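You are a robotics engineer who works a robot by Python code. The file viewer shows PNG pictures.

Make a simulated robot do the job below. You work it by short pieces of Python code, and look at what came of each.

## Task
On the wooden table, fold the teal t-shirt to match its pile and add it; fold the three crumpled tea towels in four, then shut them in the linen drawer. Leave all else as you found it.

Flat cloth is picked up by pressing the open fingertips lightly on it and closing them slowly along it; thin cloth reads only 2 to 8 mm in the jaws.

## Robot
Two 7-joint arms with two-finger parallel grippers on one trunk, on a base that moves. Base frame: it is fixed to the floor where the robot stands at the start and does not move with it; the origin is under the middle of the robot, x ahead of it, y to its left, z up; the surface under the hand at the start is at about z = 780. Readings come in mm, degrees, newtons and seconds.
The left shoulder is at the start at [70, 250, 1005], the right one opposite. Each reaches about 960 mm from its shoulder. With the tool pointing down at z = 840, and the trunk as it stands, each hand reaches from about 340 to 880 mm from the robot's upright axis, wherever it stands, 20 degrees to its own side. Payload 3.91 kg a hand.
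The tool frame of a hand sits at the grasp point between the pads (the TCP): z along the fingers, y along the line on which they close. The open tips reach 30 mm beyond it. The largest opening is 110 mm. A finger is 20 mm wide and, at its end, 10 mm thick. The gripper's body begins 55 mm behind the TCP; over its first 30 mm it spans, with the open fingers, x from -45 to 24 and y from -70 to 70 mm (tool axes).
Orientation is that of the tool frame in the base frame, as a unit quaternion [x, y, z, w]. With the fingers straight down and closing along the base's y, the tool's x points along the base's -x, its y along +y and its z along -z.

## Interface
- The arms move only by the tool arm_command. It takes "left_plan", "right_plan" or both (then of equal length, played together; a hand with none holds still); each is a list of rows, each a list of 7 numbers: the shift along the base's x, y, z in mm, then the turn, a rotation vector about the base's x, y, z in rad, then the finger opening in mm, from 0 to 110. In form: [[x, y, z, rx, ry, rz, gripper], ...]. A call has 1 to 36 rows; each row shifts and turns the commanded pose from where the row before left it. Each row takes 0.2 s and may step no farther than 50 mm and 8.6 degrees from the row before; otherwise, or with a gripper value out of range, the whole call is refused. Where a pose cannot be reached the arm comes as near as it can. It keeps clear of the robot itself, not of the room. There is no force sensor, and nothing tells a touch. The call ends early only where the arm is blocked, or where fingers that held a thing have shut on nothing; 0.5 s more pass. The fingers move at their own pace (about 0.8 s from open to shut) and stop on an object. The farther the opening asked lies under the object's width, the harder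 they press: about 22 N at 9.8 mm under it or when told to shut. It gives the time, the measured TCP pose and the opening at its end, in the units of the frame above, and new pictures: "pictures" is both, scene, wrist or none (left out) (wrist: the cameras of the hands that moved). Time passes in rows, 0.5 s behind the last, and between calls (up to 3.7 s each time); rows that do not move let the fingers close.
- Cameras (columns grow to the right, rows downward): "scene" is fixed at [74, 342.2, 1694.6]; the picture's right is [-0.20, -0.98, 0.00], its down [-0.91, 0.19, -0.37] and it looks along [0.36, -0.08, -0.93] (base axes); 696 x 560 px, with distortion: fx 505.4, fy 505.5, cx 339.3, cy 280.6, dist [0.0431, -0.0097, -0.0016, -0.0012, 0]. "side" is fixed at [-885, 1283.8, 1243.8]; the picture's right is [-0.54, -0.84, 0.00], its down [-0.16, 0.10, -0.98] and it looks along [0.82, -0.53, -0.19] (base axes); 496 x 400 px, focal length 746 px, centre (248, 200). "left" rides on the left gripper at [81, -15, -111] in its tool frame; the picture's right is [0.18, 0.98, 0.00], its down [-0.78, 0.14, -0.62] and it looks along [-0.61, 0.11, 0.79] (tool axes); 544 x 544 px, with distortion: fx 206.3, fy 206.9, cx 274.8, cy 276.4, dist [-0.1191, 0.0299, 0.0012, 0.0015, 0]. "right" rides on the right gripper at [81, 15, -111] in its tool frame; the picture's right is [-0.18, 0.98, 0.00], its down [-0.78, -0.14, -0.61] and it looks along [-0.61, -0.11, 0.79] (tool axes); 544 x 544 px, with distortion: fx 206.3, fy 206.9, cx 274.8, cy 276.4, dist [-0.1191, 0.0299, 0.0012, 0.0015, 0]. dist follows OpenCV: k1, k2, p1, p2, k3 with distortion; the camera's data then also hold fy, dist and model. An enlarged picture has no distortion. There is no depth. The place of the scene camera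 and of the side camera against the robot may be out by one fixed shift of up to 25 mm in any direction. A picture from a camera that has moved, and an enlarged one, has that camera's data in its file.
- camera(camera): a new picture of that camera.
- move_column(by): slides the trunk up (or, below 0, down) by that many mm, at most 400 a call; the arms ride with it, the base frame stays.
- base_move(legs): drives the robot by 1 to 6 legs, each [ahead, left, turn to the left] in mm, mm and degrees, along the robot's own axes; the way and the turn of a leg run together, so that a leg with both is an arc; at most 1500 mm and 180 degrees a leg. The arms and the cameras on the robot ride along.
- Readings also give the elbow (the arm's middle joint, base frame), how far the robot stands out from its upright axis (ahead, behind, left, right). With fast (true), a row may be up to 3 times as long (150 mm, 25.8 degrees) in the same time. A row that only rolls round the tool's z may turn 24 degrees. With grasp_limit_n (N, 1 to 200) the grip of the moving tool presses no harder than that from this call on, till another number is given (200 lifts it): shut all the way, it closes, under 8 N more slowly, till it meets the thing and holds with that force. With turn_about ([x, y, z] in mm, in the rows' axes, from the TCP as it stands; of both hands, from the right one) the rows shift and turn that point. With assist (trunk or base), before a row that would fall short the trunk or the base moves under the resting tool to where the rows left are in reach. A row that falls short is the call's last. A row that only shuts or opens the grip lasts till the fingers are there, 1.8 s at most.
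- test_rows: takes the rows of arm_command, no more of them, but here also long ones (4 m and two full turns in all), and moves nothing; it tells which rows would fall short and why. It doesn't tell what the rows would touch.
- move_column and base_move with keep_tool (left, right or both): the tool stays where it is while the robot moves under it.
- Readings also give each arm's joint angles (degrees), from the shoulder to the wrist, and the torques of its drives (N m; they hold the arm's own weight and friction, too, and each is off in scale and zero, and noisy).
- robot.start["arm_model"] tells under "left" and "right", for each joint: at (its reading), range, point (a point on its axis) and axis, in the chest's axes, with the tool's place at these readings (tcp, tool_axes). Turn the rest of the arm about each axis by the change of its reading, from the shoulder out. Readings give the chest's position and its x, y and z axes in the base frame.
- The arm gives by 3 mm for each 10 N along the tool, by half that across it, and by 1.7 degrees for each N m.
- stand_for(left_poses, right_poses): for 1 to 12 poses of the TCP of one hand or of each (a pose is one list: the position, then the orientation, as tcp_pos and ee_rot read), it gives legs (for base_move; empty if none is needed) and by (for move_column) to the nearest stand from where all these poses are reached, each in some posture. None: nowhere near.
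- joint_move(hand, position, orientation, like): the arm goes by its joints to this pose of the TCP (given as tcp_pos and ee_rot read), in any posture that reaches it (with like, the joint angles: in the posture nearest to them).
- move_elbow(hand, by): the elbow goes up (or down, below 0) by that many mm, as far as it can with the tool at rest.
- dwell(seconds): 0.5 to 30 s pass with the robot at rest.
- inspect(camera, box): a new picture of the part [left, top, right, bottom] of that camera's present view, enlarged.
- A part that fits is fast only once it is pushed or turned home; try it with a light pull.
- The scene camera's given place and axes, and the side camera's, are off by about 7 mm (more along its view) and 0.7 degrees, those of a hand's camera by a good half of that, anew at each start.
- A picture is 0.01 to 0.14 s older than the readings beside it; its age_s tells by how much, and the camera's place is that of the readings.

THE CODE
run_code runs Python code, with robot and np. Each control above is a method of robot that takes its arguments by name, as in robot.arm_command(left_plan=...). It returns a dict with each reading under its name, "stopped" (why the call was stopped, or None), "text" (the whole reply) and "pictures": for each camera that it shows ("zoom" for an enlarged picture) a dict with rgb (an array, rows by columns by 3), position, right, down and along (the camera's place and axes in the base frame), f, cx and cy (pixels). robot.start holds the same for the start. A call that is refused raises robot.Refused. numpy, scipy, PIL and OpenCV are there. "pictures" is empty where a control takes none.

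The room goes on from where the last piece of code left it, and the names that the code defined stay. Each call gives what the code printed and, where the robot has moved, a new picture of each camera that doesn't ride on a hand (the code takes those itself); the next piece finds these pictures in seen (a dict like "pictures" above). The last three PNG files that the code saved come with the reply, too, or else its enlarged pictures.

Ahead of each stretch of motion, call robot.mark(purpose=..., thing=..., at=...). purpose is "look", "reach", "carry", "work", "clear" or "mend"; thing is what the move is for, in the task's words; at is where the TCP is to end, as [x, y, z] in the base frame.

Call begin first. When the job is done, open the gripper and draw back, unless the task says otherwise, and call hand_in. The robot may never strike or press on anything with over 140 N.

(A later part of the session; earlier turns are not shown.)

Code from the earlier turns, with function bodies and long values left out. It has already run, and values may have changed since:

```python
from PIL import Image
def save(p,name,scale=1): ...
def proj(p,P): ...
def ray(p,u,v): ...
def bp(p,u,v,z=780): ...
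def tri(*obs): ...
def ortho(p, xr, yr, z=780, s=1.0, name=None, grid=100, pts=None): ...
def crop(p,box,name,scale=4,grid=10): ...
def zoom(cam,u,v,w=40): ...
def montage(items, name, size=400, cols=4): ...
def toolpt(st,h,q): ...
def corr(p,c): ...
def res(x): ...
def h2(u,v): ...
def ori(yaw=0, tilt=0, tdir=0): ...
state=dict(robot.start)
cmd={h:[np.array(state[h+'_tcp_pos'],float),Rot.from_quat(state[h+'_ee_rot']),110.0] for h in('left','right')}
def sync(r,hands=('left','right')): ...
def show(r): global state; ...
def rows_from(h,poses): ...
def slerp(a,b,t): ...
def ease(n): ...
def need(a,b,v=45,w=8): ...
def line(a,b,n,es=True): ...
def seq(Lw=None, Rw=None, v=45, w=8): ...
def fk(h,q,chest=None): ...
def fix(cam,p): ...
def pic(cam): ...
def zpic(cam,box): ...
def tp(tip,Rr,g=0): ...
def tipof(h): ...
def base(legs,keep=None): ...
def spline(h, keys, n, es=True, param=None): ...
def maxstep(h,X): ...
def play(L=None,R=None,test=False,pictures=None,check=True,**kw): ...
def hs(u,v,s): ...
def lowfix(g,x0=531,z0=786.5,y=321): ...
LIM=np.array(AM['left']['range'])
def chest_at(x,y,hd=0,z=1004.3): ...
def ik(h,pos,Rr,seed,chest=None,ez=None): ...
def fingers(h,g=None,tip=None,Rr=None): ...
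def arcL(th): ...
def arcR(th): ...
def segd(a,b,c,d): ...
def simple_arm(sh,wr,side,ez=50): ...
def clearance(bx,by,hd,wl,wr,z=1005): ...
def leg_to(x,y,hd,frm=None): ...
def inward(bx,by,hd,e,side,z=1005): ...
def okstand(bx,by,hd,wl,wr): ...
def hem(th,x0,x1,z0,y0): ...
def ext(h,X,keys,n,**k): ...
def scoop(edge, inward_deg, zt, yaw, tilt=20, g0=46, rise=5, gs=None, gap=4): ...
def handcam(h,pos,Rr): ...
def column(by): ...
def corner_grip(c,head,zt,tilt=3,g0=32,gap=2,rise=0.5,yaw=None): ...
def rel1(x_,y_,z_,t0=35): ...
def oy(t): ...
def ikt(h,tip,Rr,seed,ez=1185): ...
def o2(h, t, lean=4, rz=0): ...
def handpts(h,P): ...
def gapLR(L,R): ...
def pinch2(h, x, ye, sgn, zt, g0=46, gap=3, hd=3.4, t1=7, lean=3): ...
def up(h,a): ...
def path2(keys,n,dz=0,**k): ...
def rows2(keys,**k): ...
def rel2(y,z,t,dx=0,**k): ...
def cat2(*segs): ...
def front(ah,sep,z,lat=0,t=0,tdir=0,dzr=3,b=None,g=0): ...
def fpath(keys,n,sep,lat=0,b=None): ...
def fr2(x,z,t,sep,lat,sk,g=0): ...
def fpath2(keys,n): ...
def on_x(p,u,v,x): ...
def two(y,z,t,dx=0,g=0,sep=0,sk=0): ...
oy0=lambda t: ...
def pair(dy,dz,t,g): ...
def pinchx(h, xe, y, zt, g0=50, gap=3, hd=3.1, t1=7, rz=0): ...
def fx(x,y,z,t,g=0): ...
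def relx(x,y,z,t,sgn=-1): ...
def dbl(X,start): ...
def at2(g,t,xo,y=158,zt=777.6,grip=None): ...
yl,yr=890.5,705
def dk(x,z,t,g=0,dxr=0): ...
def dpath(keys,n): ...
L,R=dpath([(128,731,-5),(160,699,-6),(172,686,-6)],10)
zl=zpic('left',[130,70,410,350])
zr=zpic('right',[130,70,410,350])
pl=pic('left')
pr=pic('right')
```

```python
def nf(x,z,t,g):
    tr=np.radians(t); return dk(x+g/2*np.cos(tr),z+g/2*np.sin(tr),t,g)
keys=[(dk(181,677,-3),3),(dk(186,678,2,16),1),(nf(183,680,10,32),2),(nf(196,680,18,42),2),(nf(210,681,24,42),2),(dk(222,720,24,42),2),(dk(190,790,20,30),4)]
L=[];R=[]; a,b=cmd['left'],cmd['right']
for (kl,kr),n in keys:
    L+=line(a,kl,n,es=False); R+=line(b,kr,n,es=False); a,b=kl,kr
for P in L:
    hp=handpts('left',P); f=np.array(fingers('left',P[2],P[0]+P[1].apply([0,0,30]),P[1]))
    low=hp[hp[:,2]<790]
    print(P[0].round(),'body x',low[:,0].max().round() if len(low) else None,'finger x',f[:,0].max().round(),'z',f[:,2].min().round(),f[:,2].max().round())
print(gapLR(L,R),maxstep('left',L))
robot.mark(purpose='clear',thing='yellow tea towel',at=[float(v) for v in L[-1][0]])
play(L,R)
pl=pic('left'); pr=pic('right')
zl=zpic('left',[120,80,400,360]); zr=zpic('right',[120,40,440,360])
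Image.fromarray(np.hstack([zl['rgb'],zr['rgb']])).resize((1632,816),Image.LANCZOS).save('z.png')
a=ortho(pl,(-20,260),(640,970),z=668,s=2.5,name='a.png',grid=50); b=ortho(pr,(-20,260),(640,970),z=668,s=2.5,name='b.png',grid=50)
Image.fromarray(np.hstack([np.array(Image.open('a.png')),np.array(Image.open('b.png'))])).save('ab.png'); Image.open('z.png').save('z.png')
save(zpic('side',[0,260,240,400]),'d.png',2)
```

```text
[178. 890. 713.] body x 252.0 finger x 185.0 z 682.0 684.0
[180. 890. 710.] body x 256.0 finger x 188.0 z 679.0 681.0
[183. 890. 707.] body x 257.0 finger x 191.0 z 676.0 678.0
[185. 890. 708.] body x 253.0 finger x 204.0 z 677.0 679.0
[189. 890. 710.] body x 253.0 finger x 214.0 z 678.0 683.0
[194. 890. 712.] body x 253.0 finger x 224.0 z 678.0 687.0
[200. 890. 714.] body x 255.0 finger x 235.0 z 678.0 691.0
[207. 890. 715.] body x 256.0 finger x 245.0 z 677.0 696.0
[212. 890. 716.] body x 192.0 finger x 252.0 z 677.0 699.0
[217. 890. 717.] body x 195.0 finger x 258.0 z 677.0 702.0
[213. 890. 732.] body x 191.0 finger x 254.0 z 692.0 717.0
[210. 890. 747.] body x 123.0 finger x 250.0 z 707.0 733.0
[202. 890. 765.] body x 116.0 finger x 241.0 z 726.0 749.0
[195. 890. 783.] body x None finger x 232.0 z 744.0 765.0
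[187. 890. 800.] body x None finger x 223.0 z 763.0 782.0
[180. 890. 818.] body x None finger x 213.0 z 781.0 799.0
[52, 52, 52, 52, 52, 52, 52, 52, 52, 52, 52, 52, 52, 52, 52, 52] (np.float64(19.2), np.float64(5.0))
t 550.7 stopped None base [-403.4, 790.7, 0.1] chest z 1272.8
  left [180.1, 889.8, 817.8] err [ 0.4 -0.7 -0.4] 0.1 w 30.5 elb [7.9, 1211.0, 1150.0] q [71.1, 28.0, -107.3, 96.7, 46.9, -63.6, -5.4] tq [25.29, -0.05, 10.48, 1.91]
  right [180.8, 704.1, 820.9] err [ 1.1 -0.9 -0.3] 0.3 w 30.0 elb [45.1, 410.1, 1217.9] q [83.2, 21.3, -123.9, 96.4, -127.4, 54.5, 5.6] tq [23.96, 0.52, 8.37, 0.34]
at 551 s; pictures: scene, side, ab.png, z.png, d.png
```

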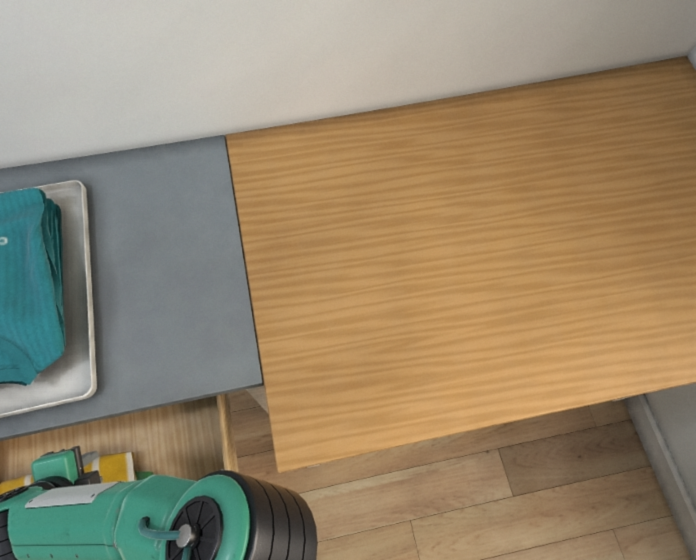

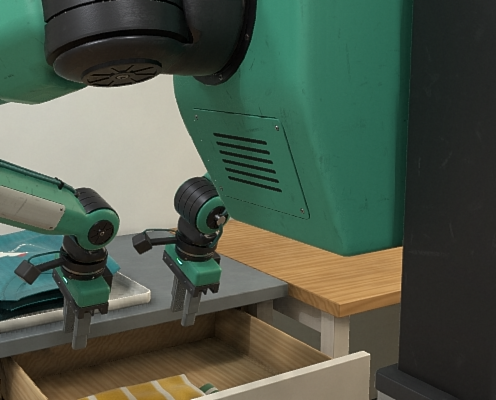

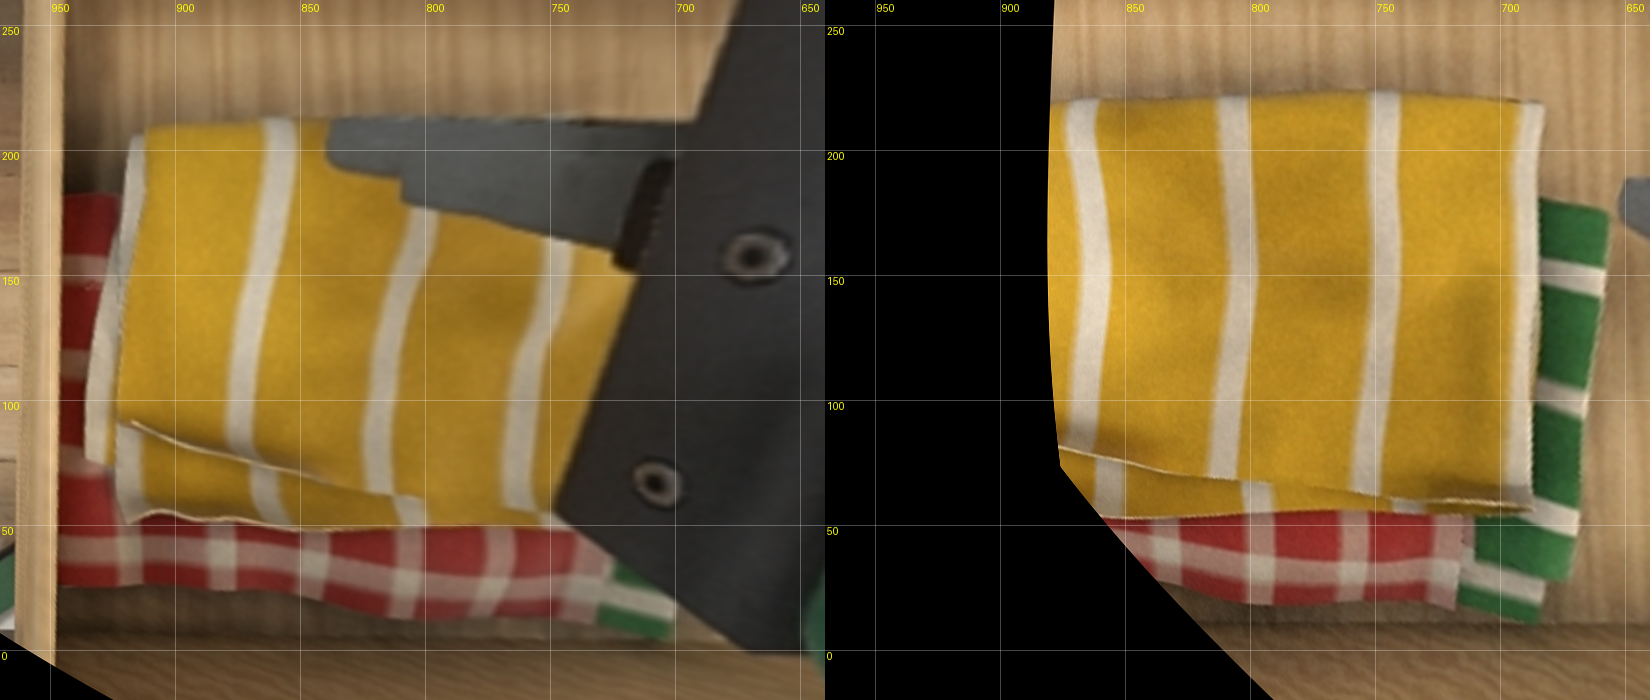

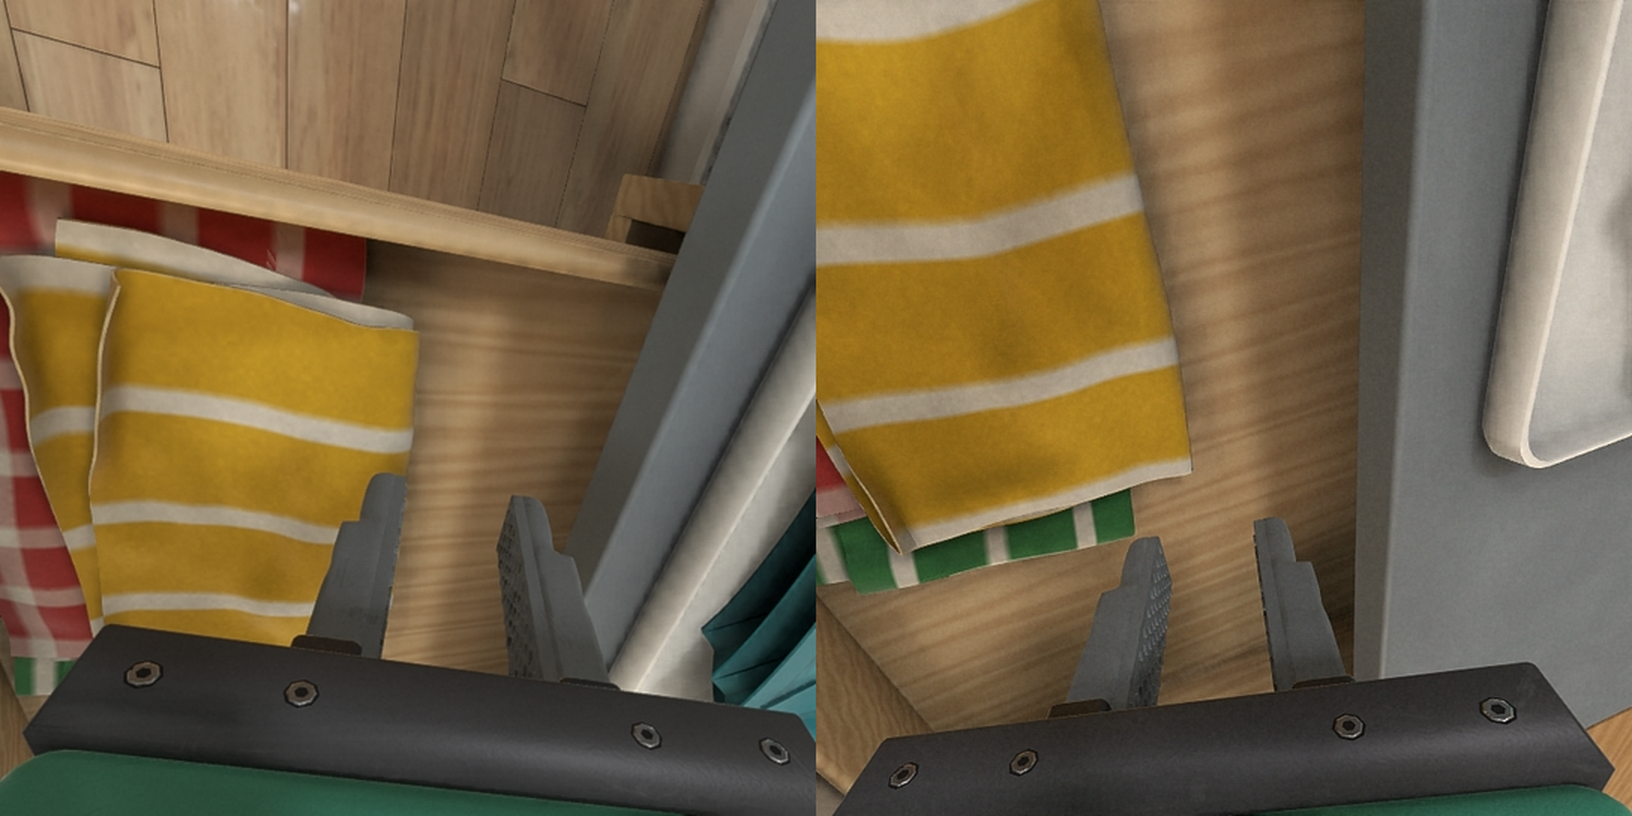

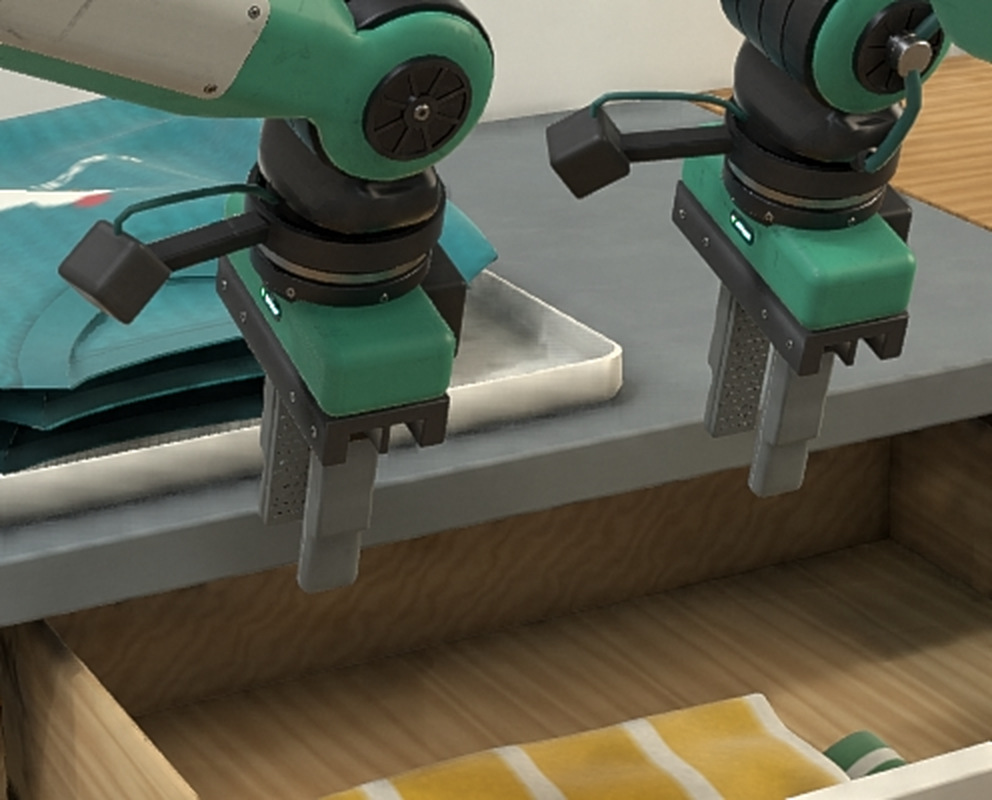

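```python
zl=zpic('left',[105,145,205,265]); save(zl,'z.png',2)
zr=zpic('right',[40,60,240,300]); save(zr,'y.png',2)
pl=pic('left'); pr=pic('right'); print(pl['position'],pr['position'])
save(pl,'l.png',1.6)
def pushpose(x,y,z,t,g=0): return fx(x,y,z,t,g)
for h,y in(('right',635),('left',835)):
    q=np.array(state[h+'_joint angles'])
    for (x,z,t) in[(60,810,25),(-55,790,30),(-50,700,40),(-30,690,42),(80,688,55),(200,685,66),(306,682,70)]:
        P=fx(x,y,z,t); q,e,pts=ik(h,P[0],P[1],q); print(h,(x,z,t),q,e,pts[3].round())
print(LIM)
```

```text
[126.977 972.537 917.406] [156.829 783.714 927.253]
right (60, 810, 25) [  80.2   35.2 -127.5  122.4 -150.6   67.1   21.5] 0.0 [   2.  321. 1202.]
right (-55, 790, 30) [  80.7   19.  -147.   132.2 -164.    80.9   52.4] 4.4 [  47.  418. 1193.]
right (-50, 700, 40) [  69.    10.9 -147.   116.3 -164.    86.8   55.2] 27.4 [  35.  474. 1114.]
right (-30, 690, 42) [  68.9   10.5 -147.   112.9 -164.    85.3   54.8] 28.7 [  35.  477. 1114.]
right (80, 688, 55) [  71.7    7.6 -147.   100.5 -164.    82.8   54.3] 35.4 [  45.  496. 1131.]
right (200, 685, 66) [  71.8    4.6 -147.    82.4 -164.    75.2   52.6] 37.6 [  47.  517. 1131.]
right (306, 682, 70) [  69.3    2.  -147.    61.7 -164.    60.8   49.2] 32.4 [  41.  536. 1115.]
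left (60, 810, 25) [  65.8   24.6 -109.1  115.5   31.3  -80.3   14.4] 0.0 [   6. 1188. 1115.]
left (-55, 790, 30) [  56.3   21.3 -117.   125.    14.1  -94.2   26.9] 0.0 [ -20. 1168. 1055.]
left (-50, 700, 40) [  49.2   17.6 -125.3  110.4   -2.6  -90.6   33.3] 0.0 [ -45. 1144. 1012.]
left (-30, 690, 42) [  49.5   17.2 -125.4  107.1   -3.9  -88.6   33.7] 0.0 [ -44. 1142. 1013.]
left (80, 688, 55) [  52.8   15.3 -125.6   94.7  -10.9  -83.4   36. ] 0.0 [ -26. 1128. 1028.]
left (200, 685, 66) [  54.6   10.9 -125.2   76.3  -16.4  -74.5   40.5] 0.0 [ -14. 1099. 1035.]
left (306, 682, 70) [  55.     4.9 -124.2   55.3  -17.6  -61.    44.2] 0.0 [  -9. 1056. 1034.]
[[ -66.  170.]
 [ -23.  147.]
 [-147.  147.]
 [   2.  144.]
 [-164.  164.]
 [-115.  115.]
 [-172.  172.]]
at 551 s; pictures: z.png, y.png, l.png
```

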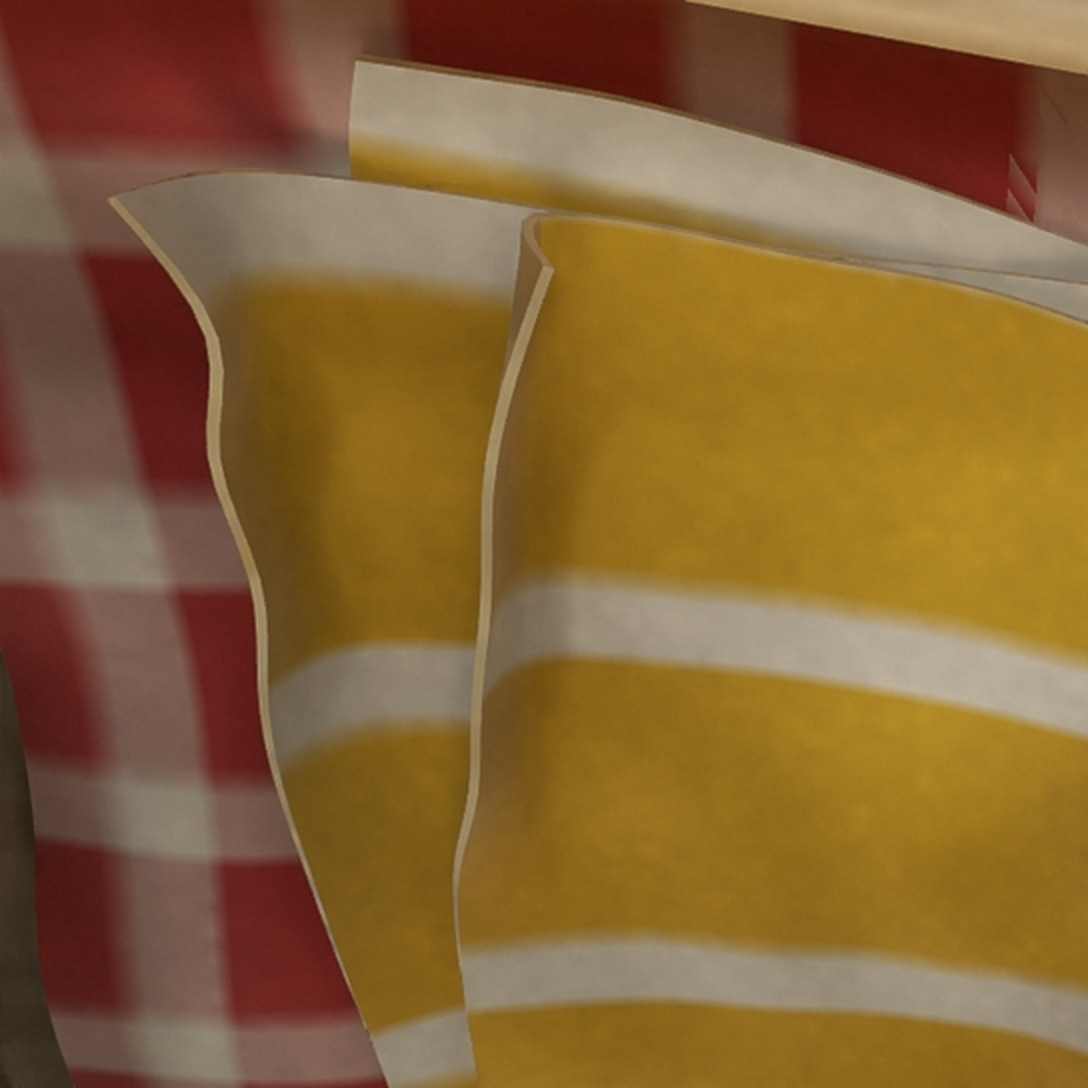

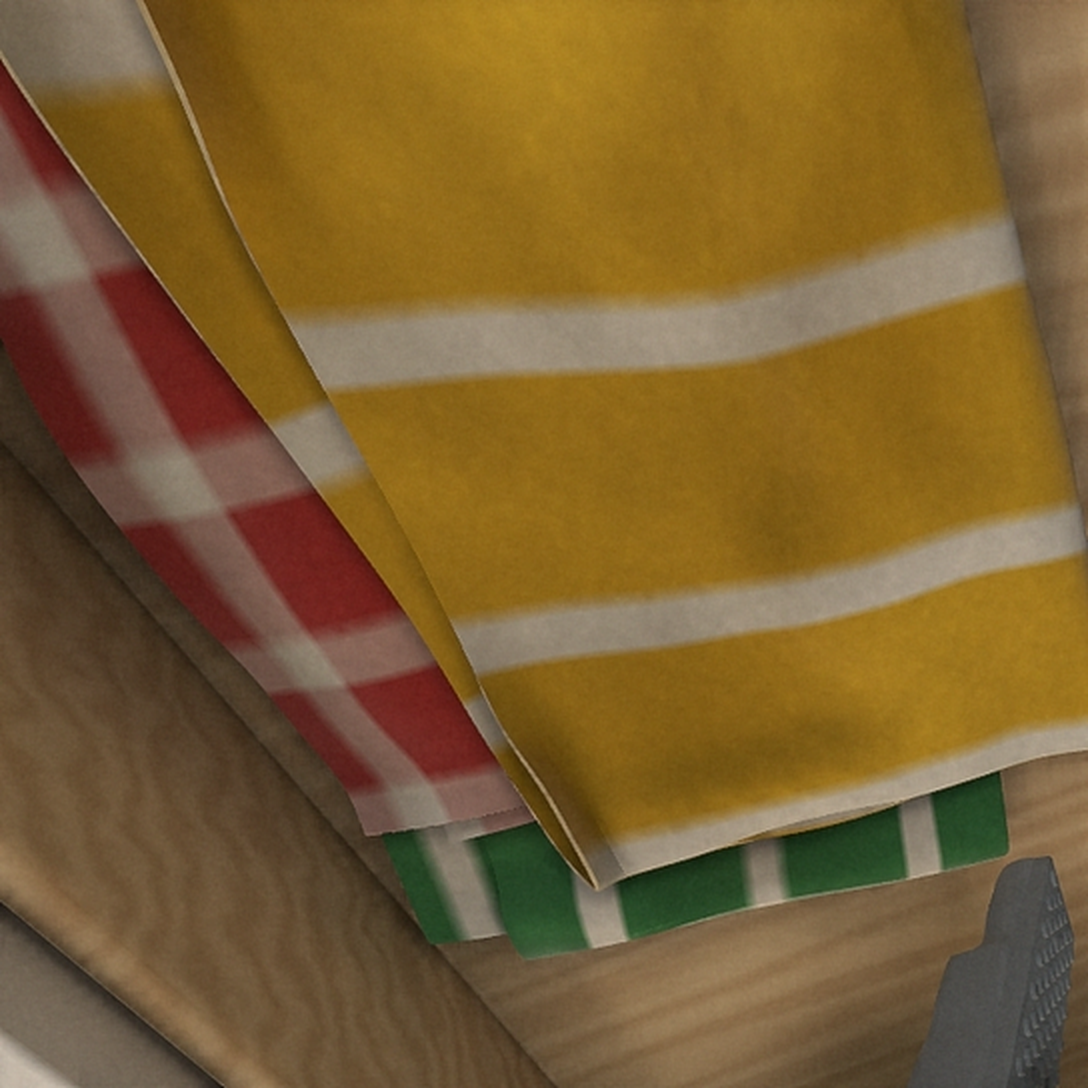

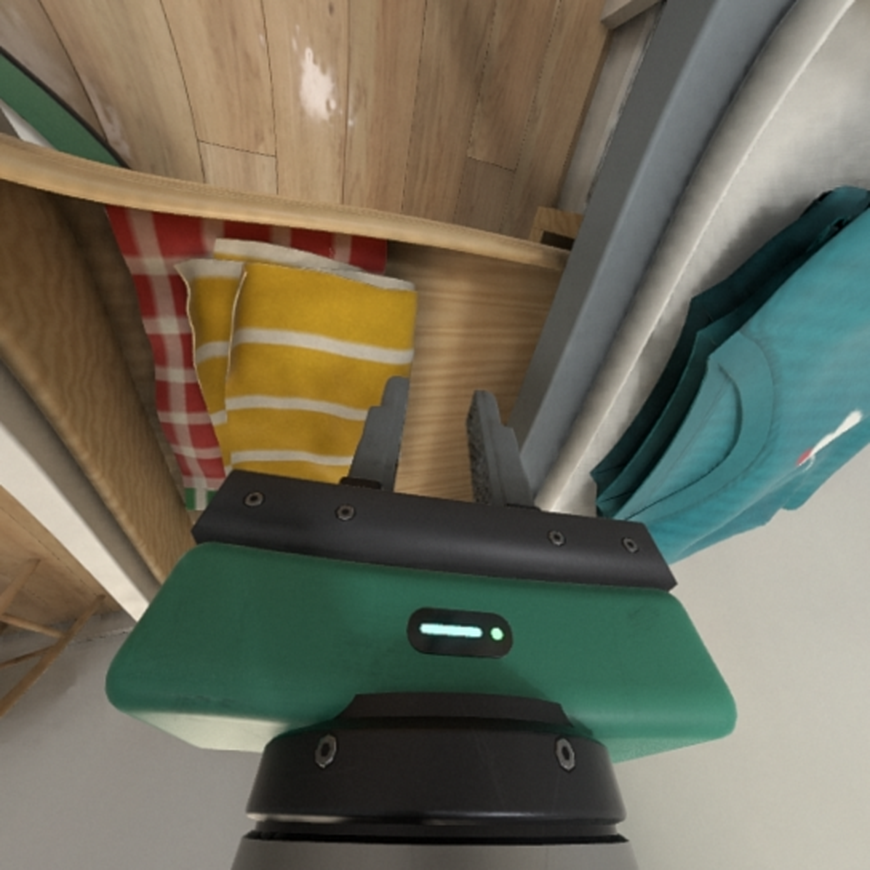

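```python
L=spline('left',[fx(140,897,725,8,5),fx(113,900,674,0,0)],7)
L=ext('left',L,[fx(96,900,667,0,0),fx(79,900,663,0,0)],4)
L=ext('left',L,[fx(77,898,690,2,0),fx(70,880,760,12,0),fx(40,860,800,20,0)],8)
R=spline('right',[fx(120,630,850,10,50),fx(70,570,880,0,70)],12)
R=R+[R[-1]]*(len(L)-len(R))
print(gapLR(L,R),maxstep('left',L),maxstep('right',R))
print([handpts('left',P)[:,0].min().round() for P in L],[handpts('left',P)[:,2].min().round() for P in L])
r=play(L,R,test=True)
if 'every row is in reach' in r['text']:
    robot.mark(purpose='work',thing='yellow tea towel',at=[79,900,693])
    play(L,R)
    pl=pic('left'); pr=pic('right'); ps=pic('scene')
    save(zpic('left',[200,130,440,370]),'z.png',1.8)
    a=ortho(pl,(-20,260),(640,970),z=662,s=2.5,name='a.png',grid=50); b=ortho(ps,(-20,260),(640,970),z=662,s=2.5,name='b.png',grid=50)
    Image.fromarray(np.hstack([np.array(Image.open('a.png')),np.array(Image.open('b.png'))])).save('ab.png'); Image.open('z.png').save('z.png'); save(pl,'l.png',1.5)
```

```text
[66, 95, 122, 135, 154, 177, 197, 213, 229, 246, 261, 262, 251, 240, 230, 215, 195, 178, 171] (np.float64(23.1), np.float64(3.4)) (np.float64(18.0), np.float64(2.2))
[np.float64(79.0), np.float64(70.0), np.float64(61.0), np.float64(55.0), np.float64(49.0), np.float64(45.0), np.float64(43.0), np.float64(38.0), np.float64(26.0), np.float64(15.0), np.float64(9.0), np.float64(7.0), np.float64(1.0), np.float64(-6.0), np.float64(-14.0), np.float64(-22.0), np.float64(-36.0), np.float64(-55.0), np.float64(-65.0)] [np.float64(840.0), np.float64(827.0), np.float64(814.0), np.float64(799.0), np.float64(784.0), np.float64(767.0), np.float64(759.0), np.float64(756.0), np.float64(752.0), np.float64(749.0), np.float64(748.0), np.float64(758.0), np.float64(777.0), np.float64(796.0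), np.float64(813.0), np.float64(829.0), np.float64(841.0), np.float64(851.0), np.float64(856.0)]
every row is in reach
t 555.6 stopped None base [-403.4, 790.7, 0.1] chest z 1272.4
  left [30.0, 858.4, 829.0] err [ 0.3 -1.6  0.8] 0.3 w 0.0 elb [-1.9, 1208.9, 1122.9] q [66.7, 27.6, -110.7, 117.6, 35.5, -78.0, 13.7] tq [20.85, 1.27, 8.82, 3.59]
  right [70.2, 569.1, 909.6] err [ 0.2 -0.9 -0.4] 0.3 w 71.0 elb [-40.0, 263.1, 1282.0] q [94.0, 46.2, -123.7, 117.7, -102.9, 61.3, -16.0] tq [19.55, -0.41, 8.89, 0.71]
at 556 s; pictures: scene, side, ab.png, z.png, l.png
```

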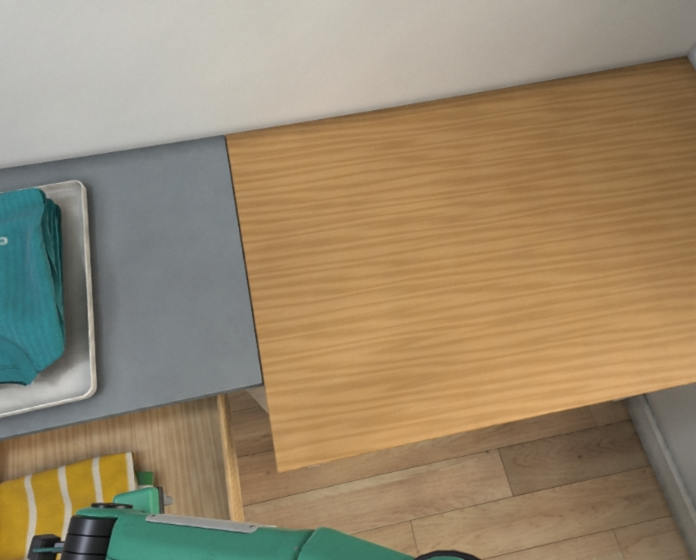

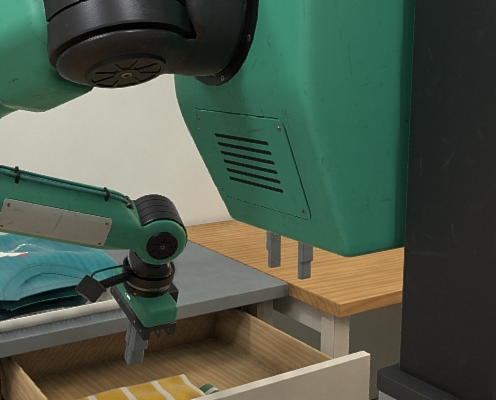

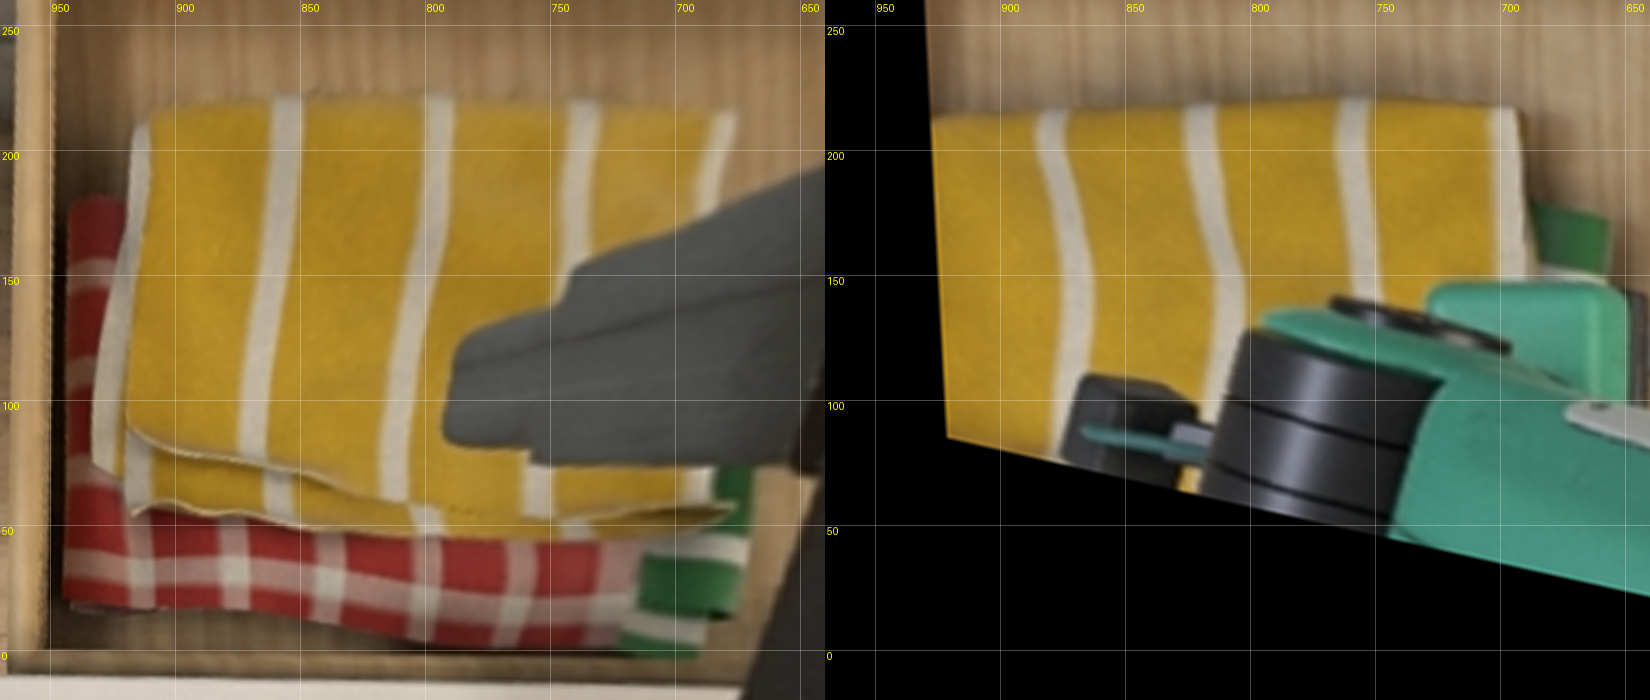

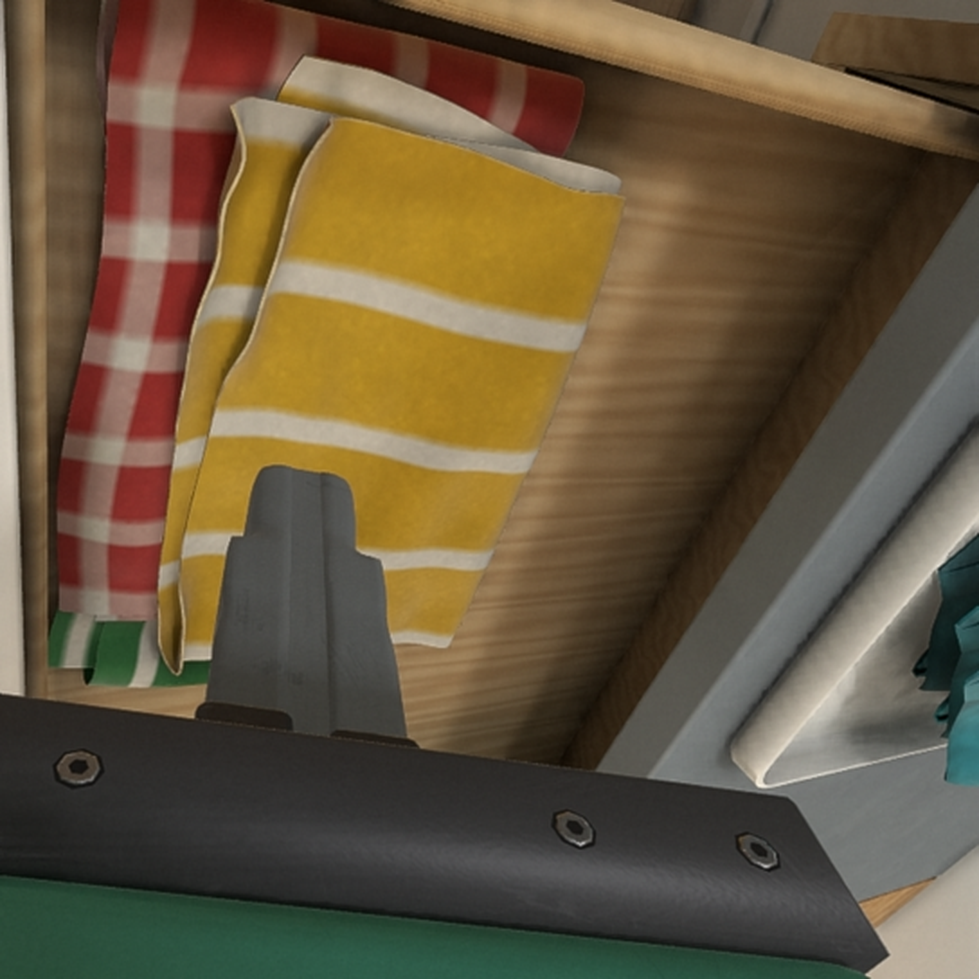

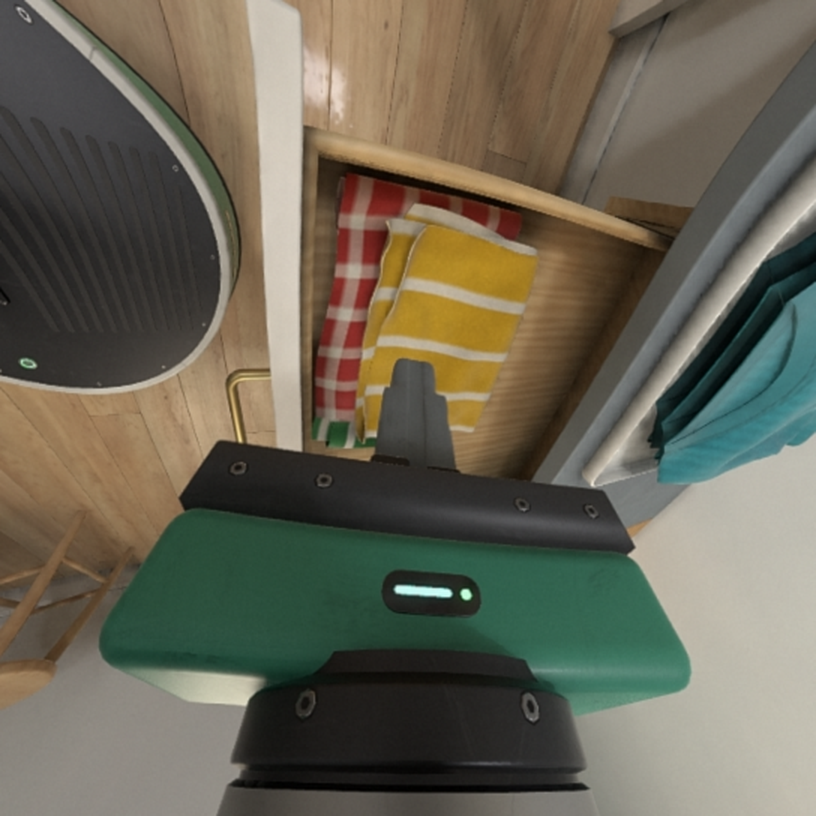

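```python
print([bp(pl,u/1.5,v/1.5,743).round() for u,v in[(262,200),(270,350),(301,200),(301,350)]])
def pp(xf,t,y=838,zc=695):  # leading fingertip corner at x=xf
    tr=np.radians(t); return fx(xf-10*np.cos(tr),y,zc-10*np.sin(tr),t,0)
L1=spline('left',[fx(-35,846,792,29),fx(-62,840,742,37),pp(-46,42)],11)
a=L1[-1]; n=24; ts=ease(n)
L2=[pp(-46+(291+46)*s,42+28*min(1,s/0.85)) for s in ts]
print(maxstep('left',L1+L2),min(gapLR(L1+L2,[cmd['right']]*(len(L1)+len(L2)))))
for P in L1:
    tip=P[0]+P[1].apply([0,0,30]); print(tip.round(),end=' ')
r=play(L1+L2,None,test=True)
if 'every row is in reach' in r['text']:
    robot.mark(purpose='reach',thing='linen drawer',at=[float(v) for v in L1[-1][0]])
    play(L1,None)
    save(pic('left'),'l.png',1.5)
```

```text
[array([-33., 927., 743.]), array([-34., 845., 743.]), array([-14., 929., 743.]), array([-15., 845., 743.])]
(np.float64(22.9), np.float64(2.6)) 171
[ 28. 858. 800.] [  7. 854. 799.] [-12. 851. 797.] [-27. 848. 794.] [-40. 845. 789.] [-52. 843. 775.] [-60. 841. 755.] [-62. 840. 736.] [-60. 839. 718.] [-57. 838. 698.] [-53. 838. 688.] every row is in reach
t 558.2 stopped None base [-403.4, 790.7, 0.1] chest z 1273.3
  left [-74.0, 837.0, 711.1] err [-0.5 -1.   0.5] 0.1 w 0.0 elb [-52.2, 1139.1, 1006.0] q [48.1, 16.7, -127.1, 108.4, -5.1, -91.3, 35.2] tq [15.71, -0.3, 5.79, 5.41]
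  right [70.2, 568.9, 909.5] err [ 0.2 -1.1 -0.5] 0.3 w 71.0 elb [-40.0, 263.1, 1282.0] q [93.9, 46.1, -123.7, 117.6, -102.9, 61.2, -16.0] tq [19.49, 0.17, 8.65, -0.04]
at 558 s; pictures: scene, side, l.png
```

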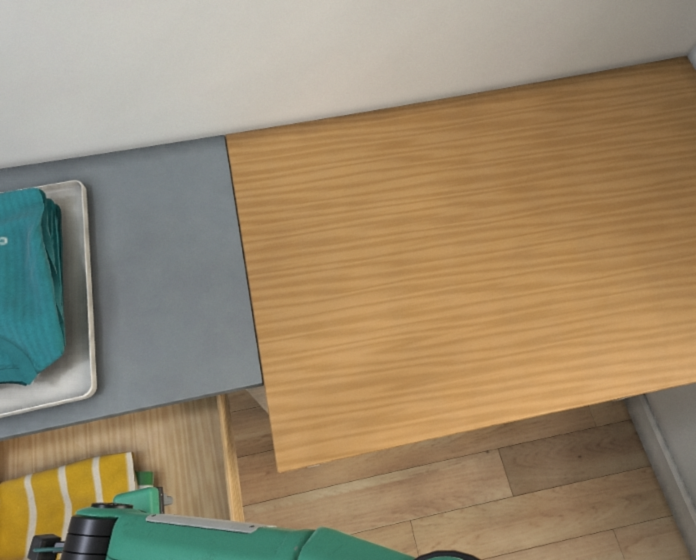

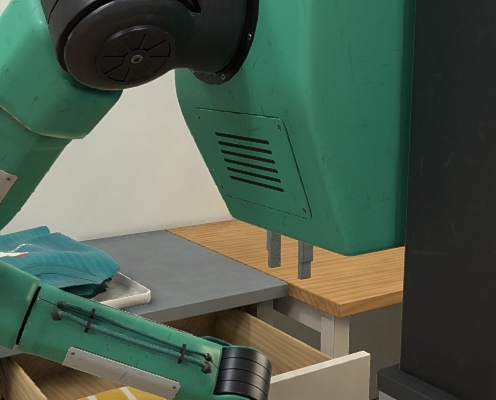

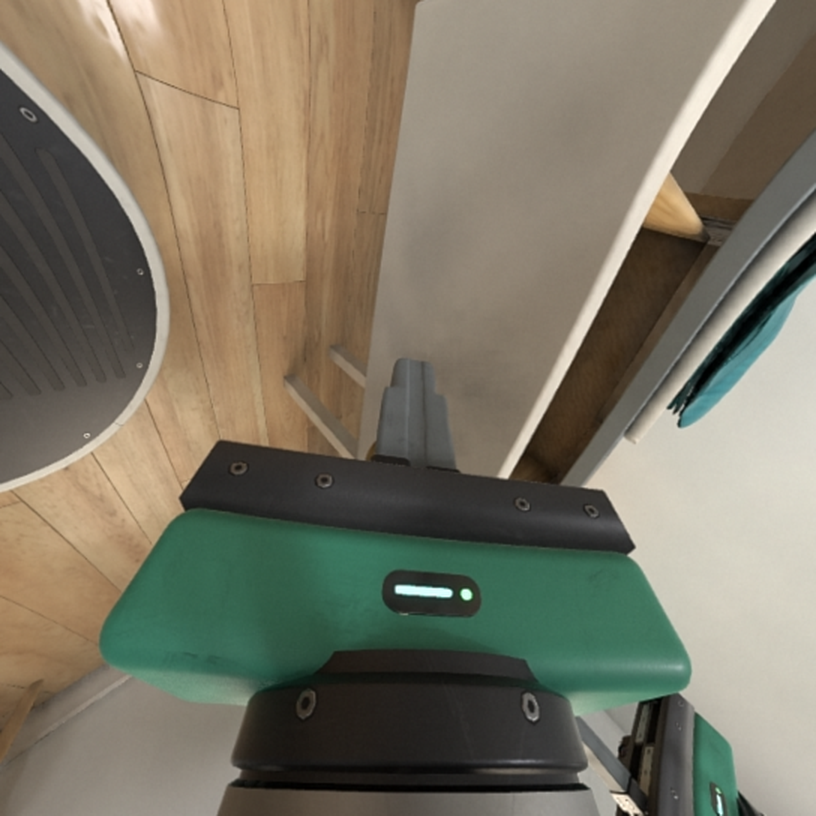

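```python
L2=[pp(-46+(288+46)*s,42+28*min(1,s/0.85)) for s in ease(24)]
robot.mark(purpose='work',thing='linen drawer',at=[float(v) for v in pp(305,70)[0]])
play(L2,None)
pl=pic('left'); save(pl,'l.png',1.6)
save(zpic('side',[0,260,330,400]),'d.png',2)
```

```text
t 563.6 stopped None base [-403.4, 790.7, 0.1] chest z 1273.0
  left [255.1, 835.5, 695.6] err [-1.3 -2.5 -0.3] 0.5 w 0.0 elb [-15.8, 1078.1, 1030.0] q [54.0, 7.9, -121.2, 61.5, -20.1, -64.2, 41.3] tq [26.33, -0.05, 7.75, -0.34]
  right [70.0, 569.1, 909.6] err [ 0.  -0.9 -0.4] 0.4 w 71.0 elb [-40.0, 263.1, 1282.0] q [93.9, 46.1, -123.7, 117.7, -103.0, 61.3, -15.9] tq [20.59, 0.15, 8.62, 0.91]
at 564 s; pictures: scene, side, l.png, d.png
```

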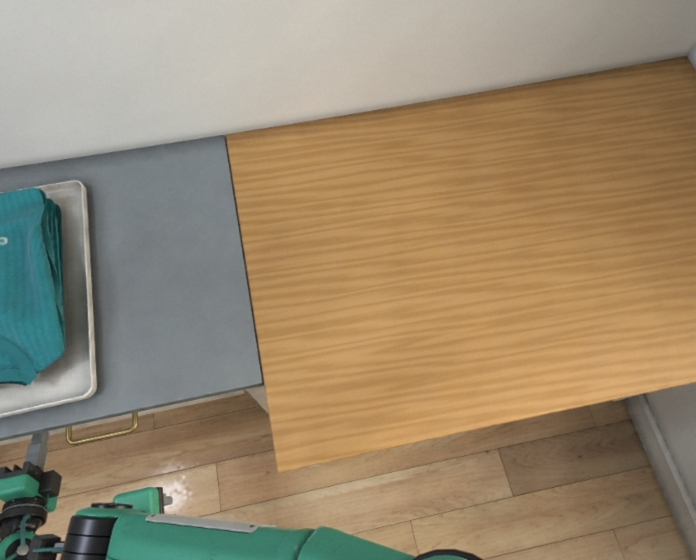

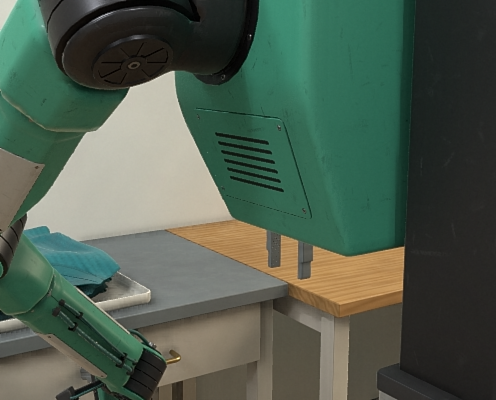

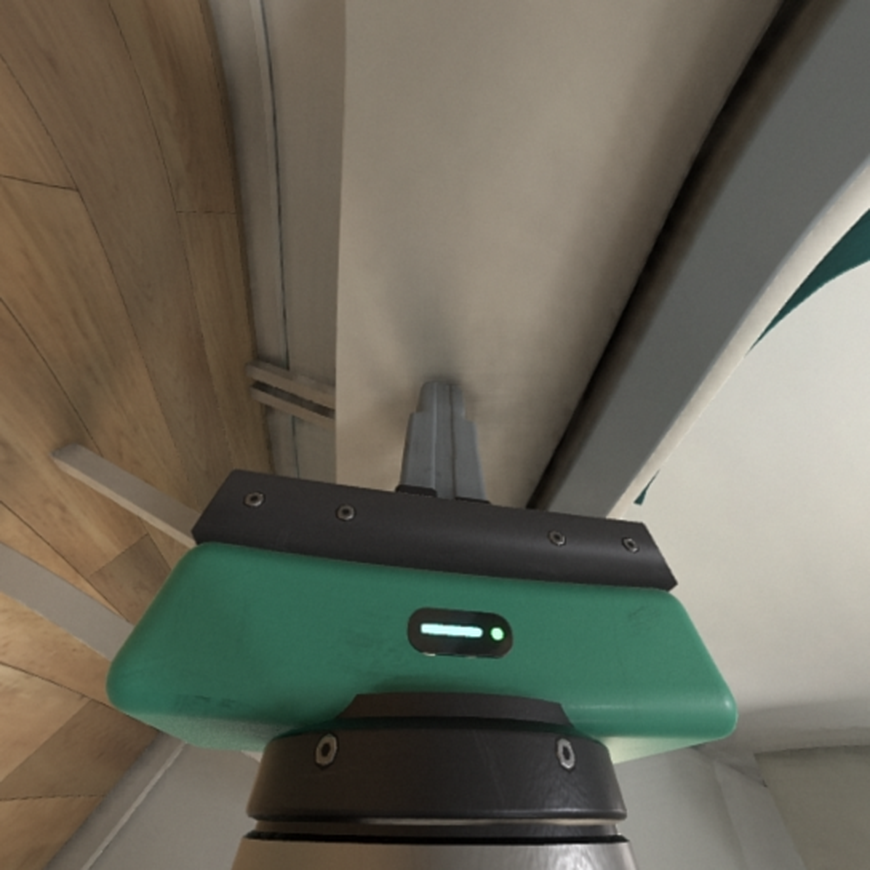

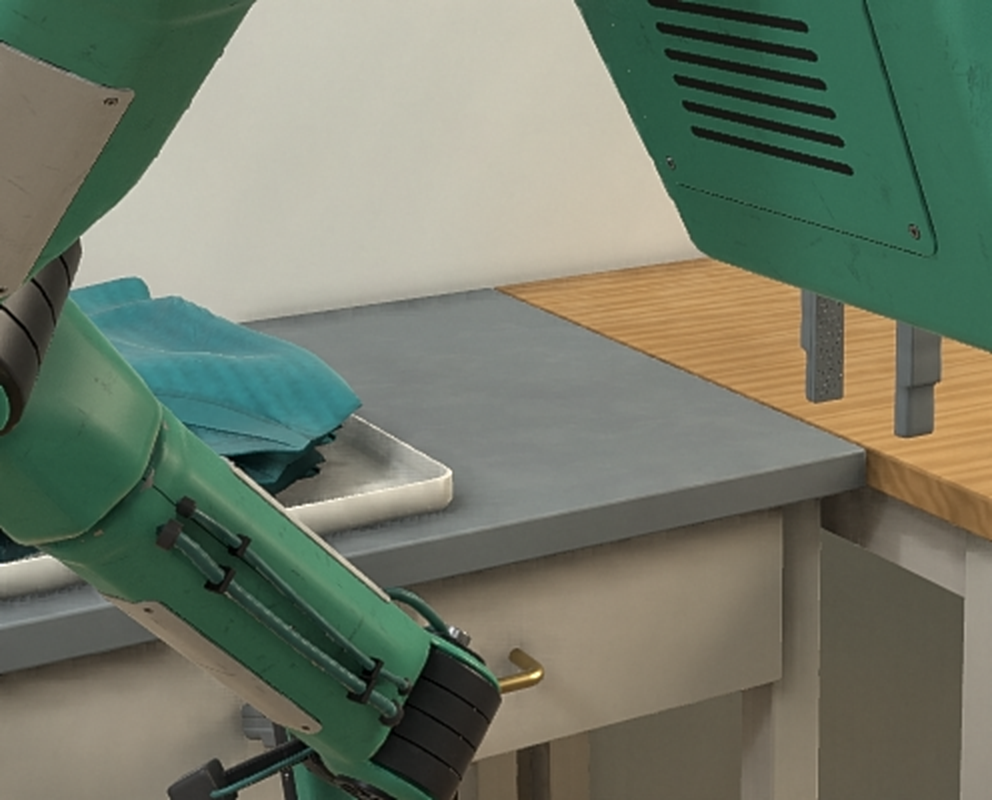

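```python
s0=fix('scene',robot.start['pictures']['scene']); s1=pic('scene')
a=ortho(s0,(220,320),(640,830),z=683,s=5,name='a.png',grid=20); b=ortho(s1,(220,320),(640,830),z=683,s=5,name='b.png',grid=20)
Image.fromarray(np.vstack([np.array(Image.open('a.png')),np.array(Image.open('b.png'))])).save('ab.png')
d0=robot.start['pictures']['side']['rgb']; d1=pic('side')['rgb']
Image.fromarray(np.vstack([d0[280:400,120:320],d1[280:400,120:320]])).resize((1000,1200),Image.LANCZOS).save('d.png')
```

```text
at 564 s; pictures: b.png, ab.png, d.png
```

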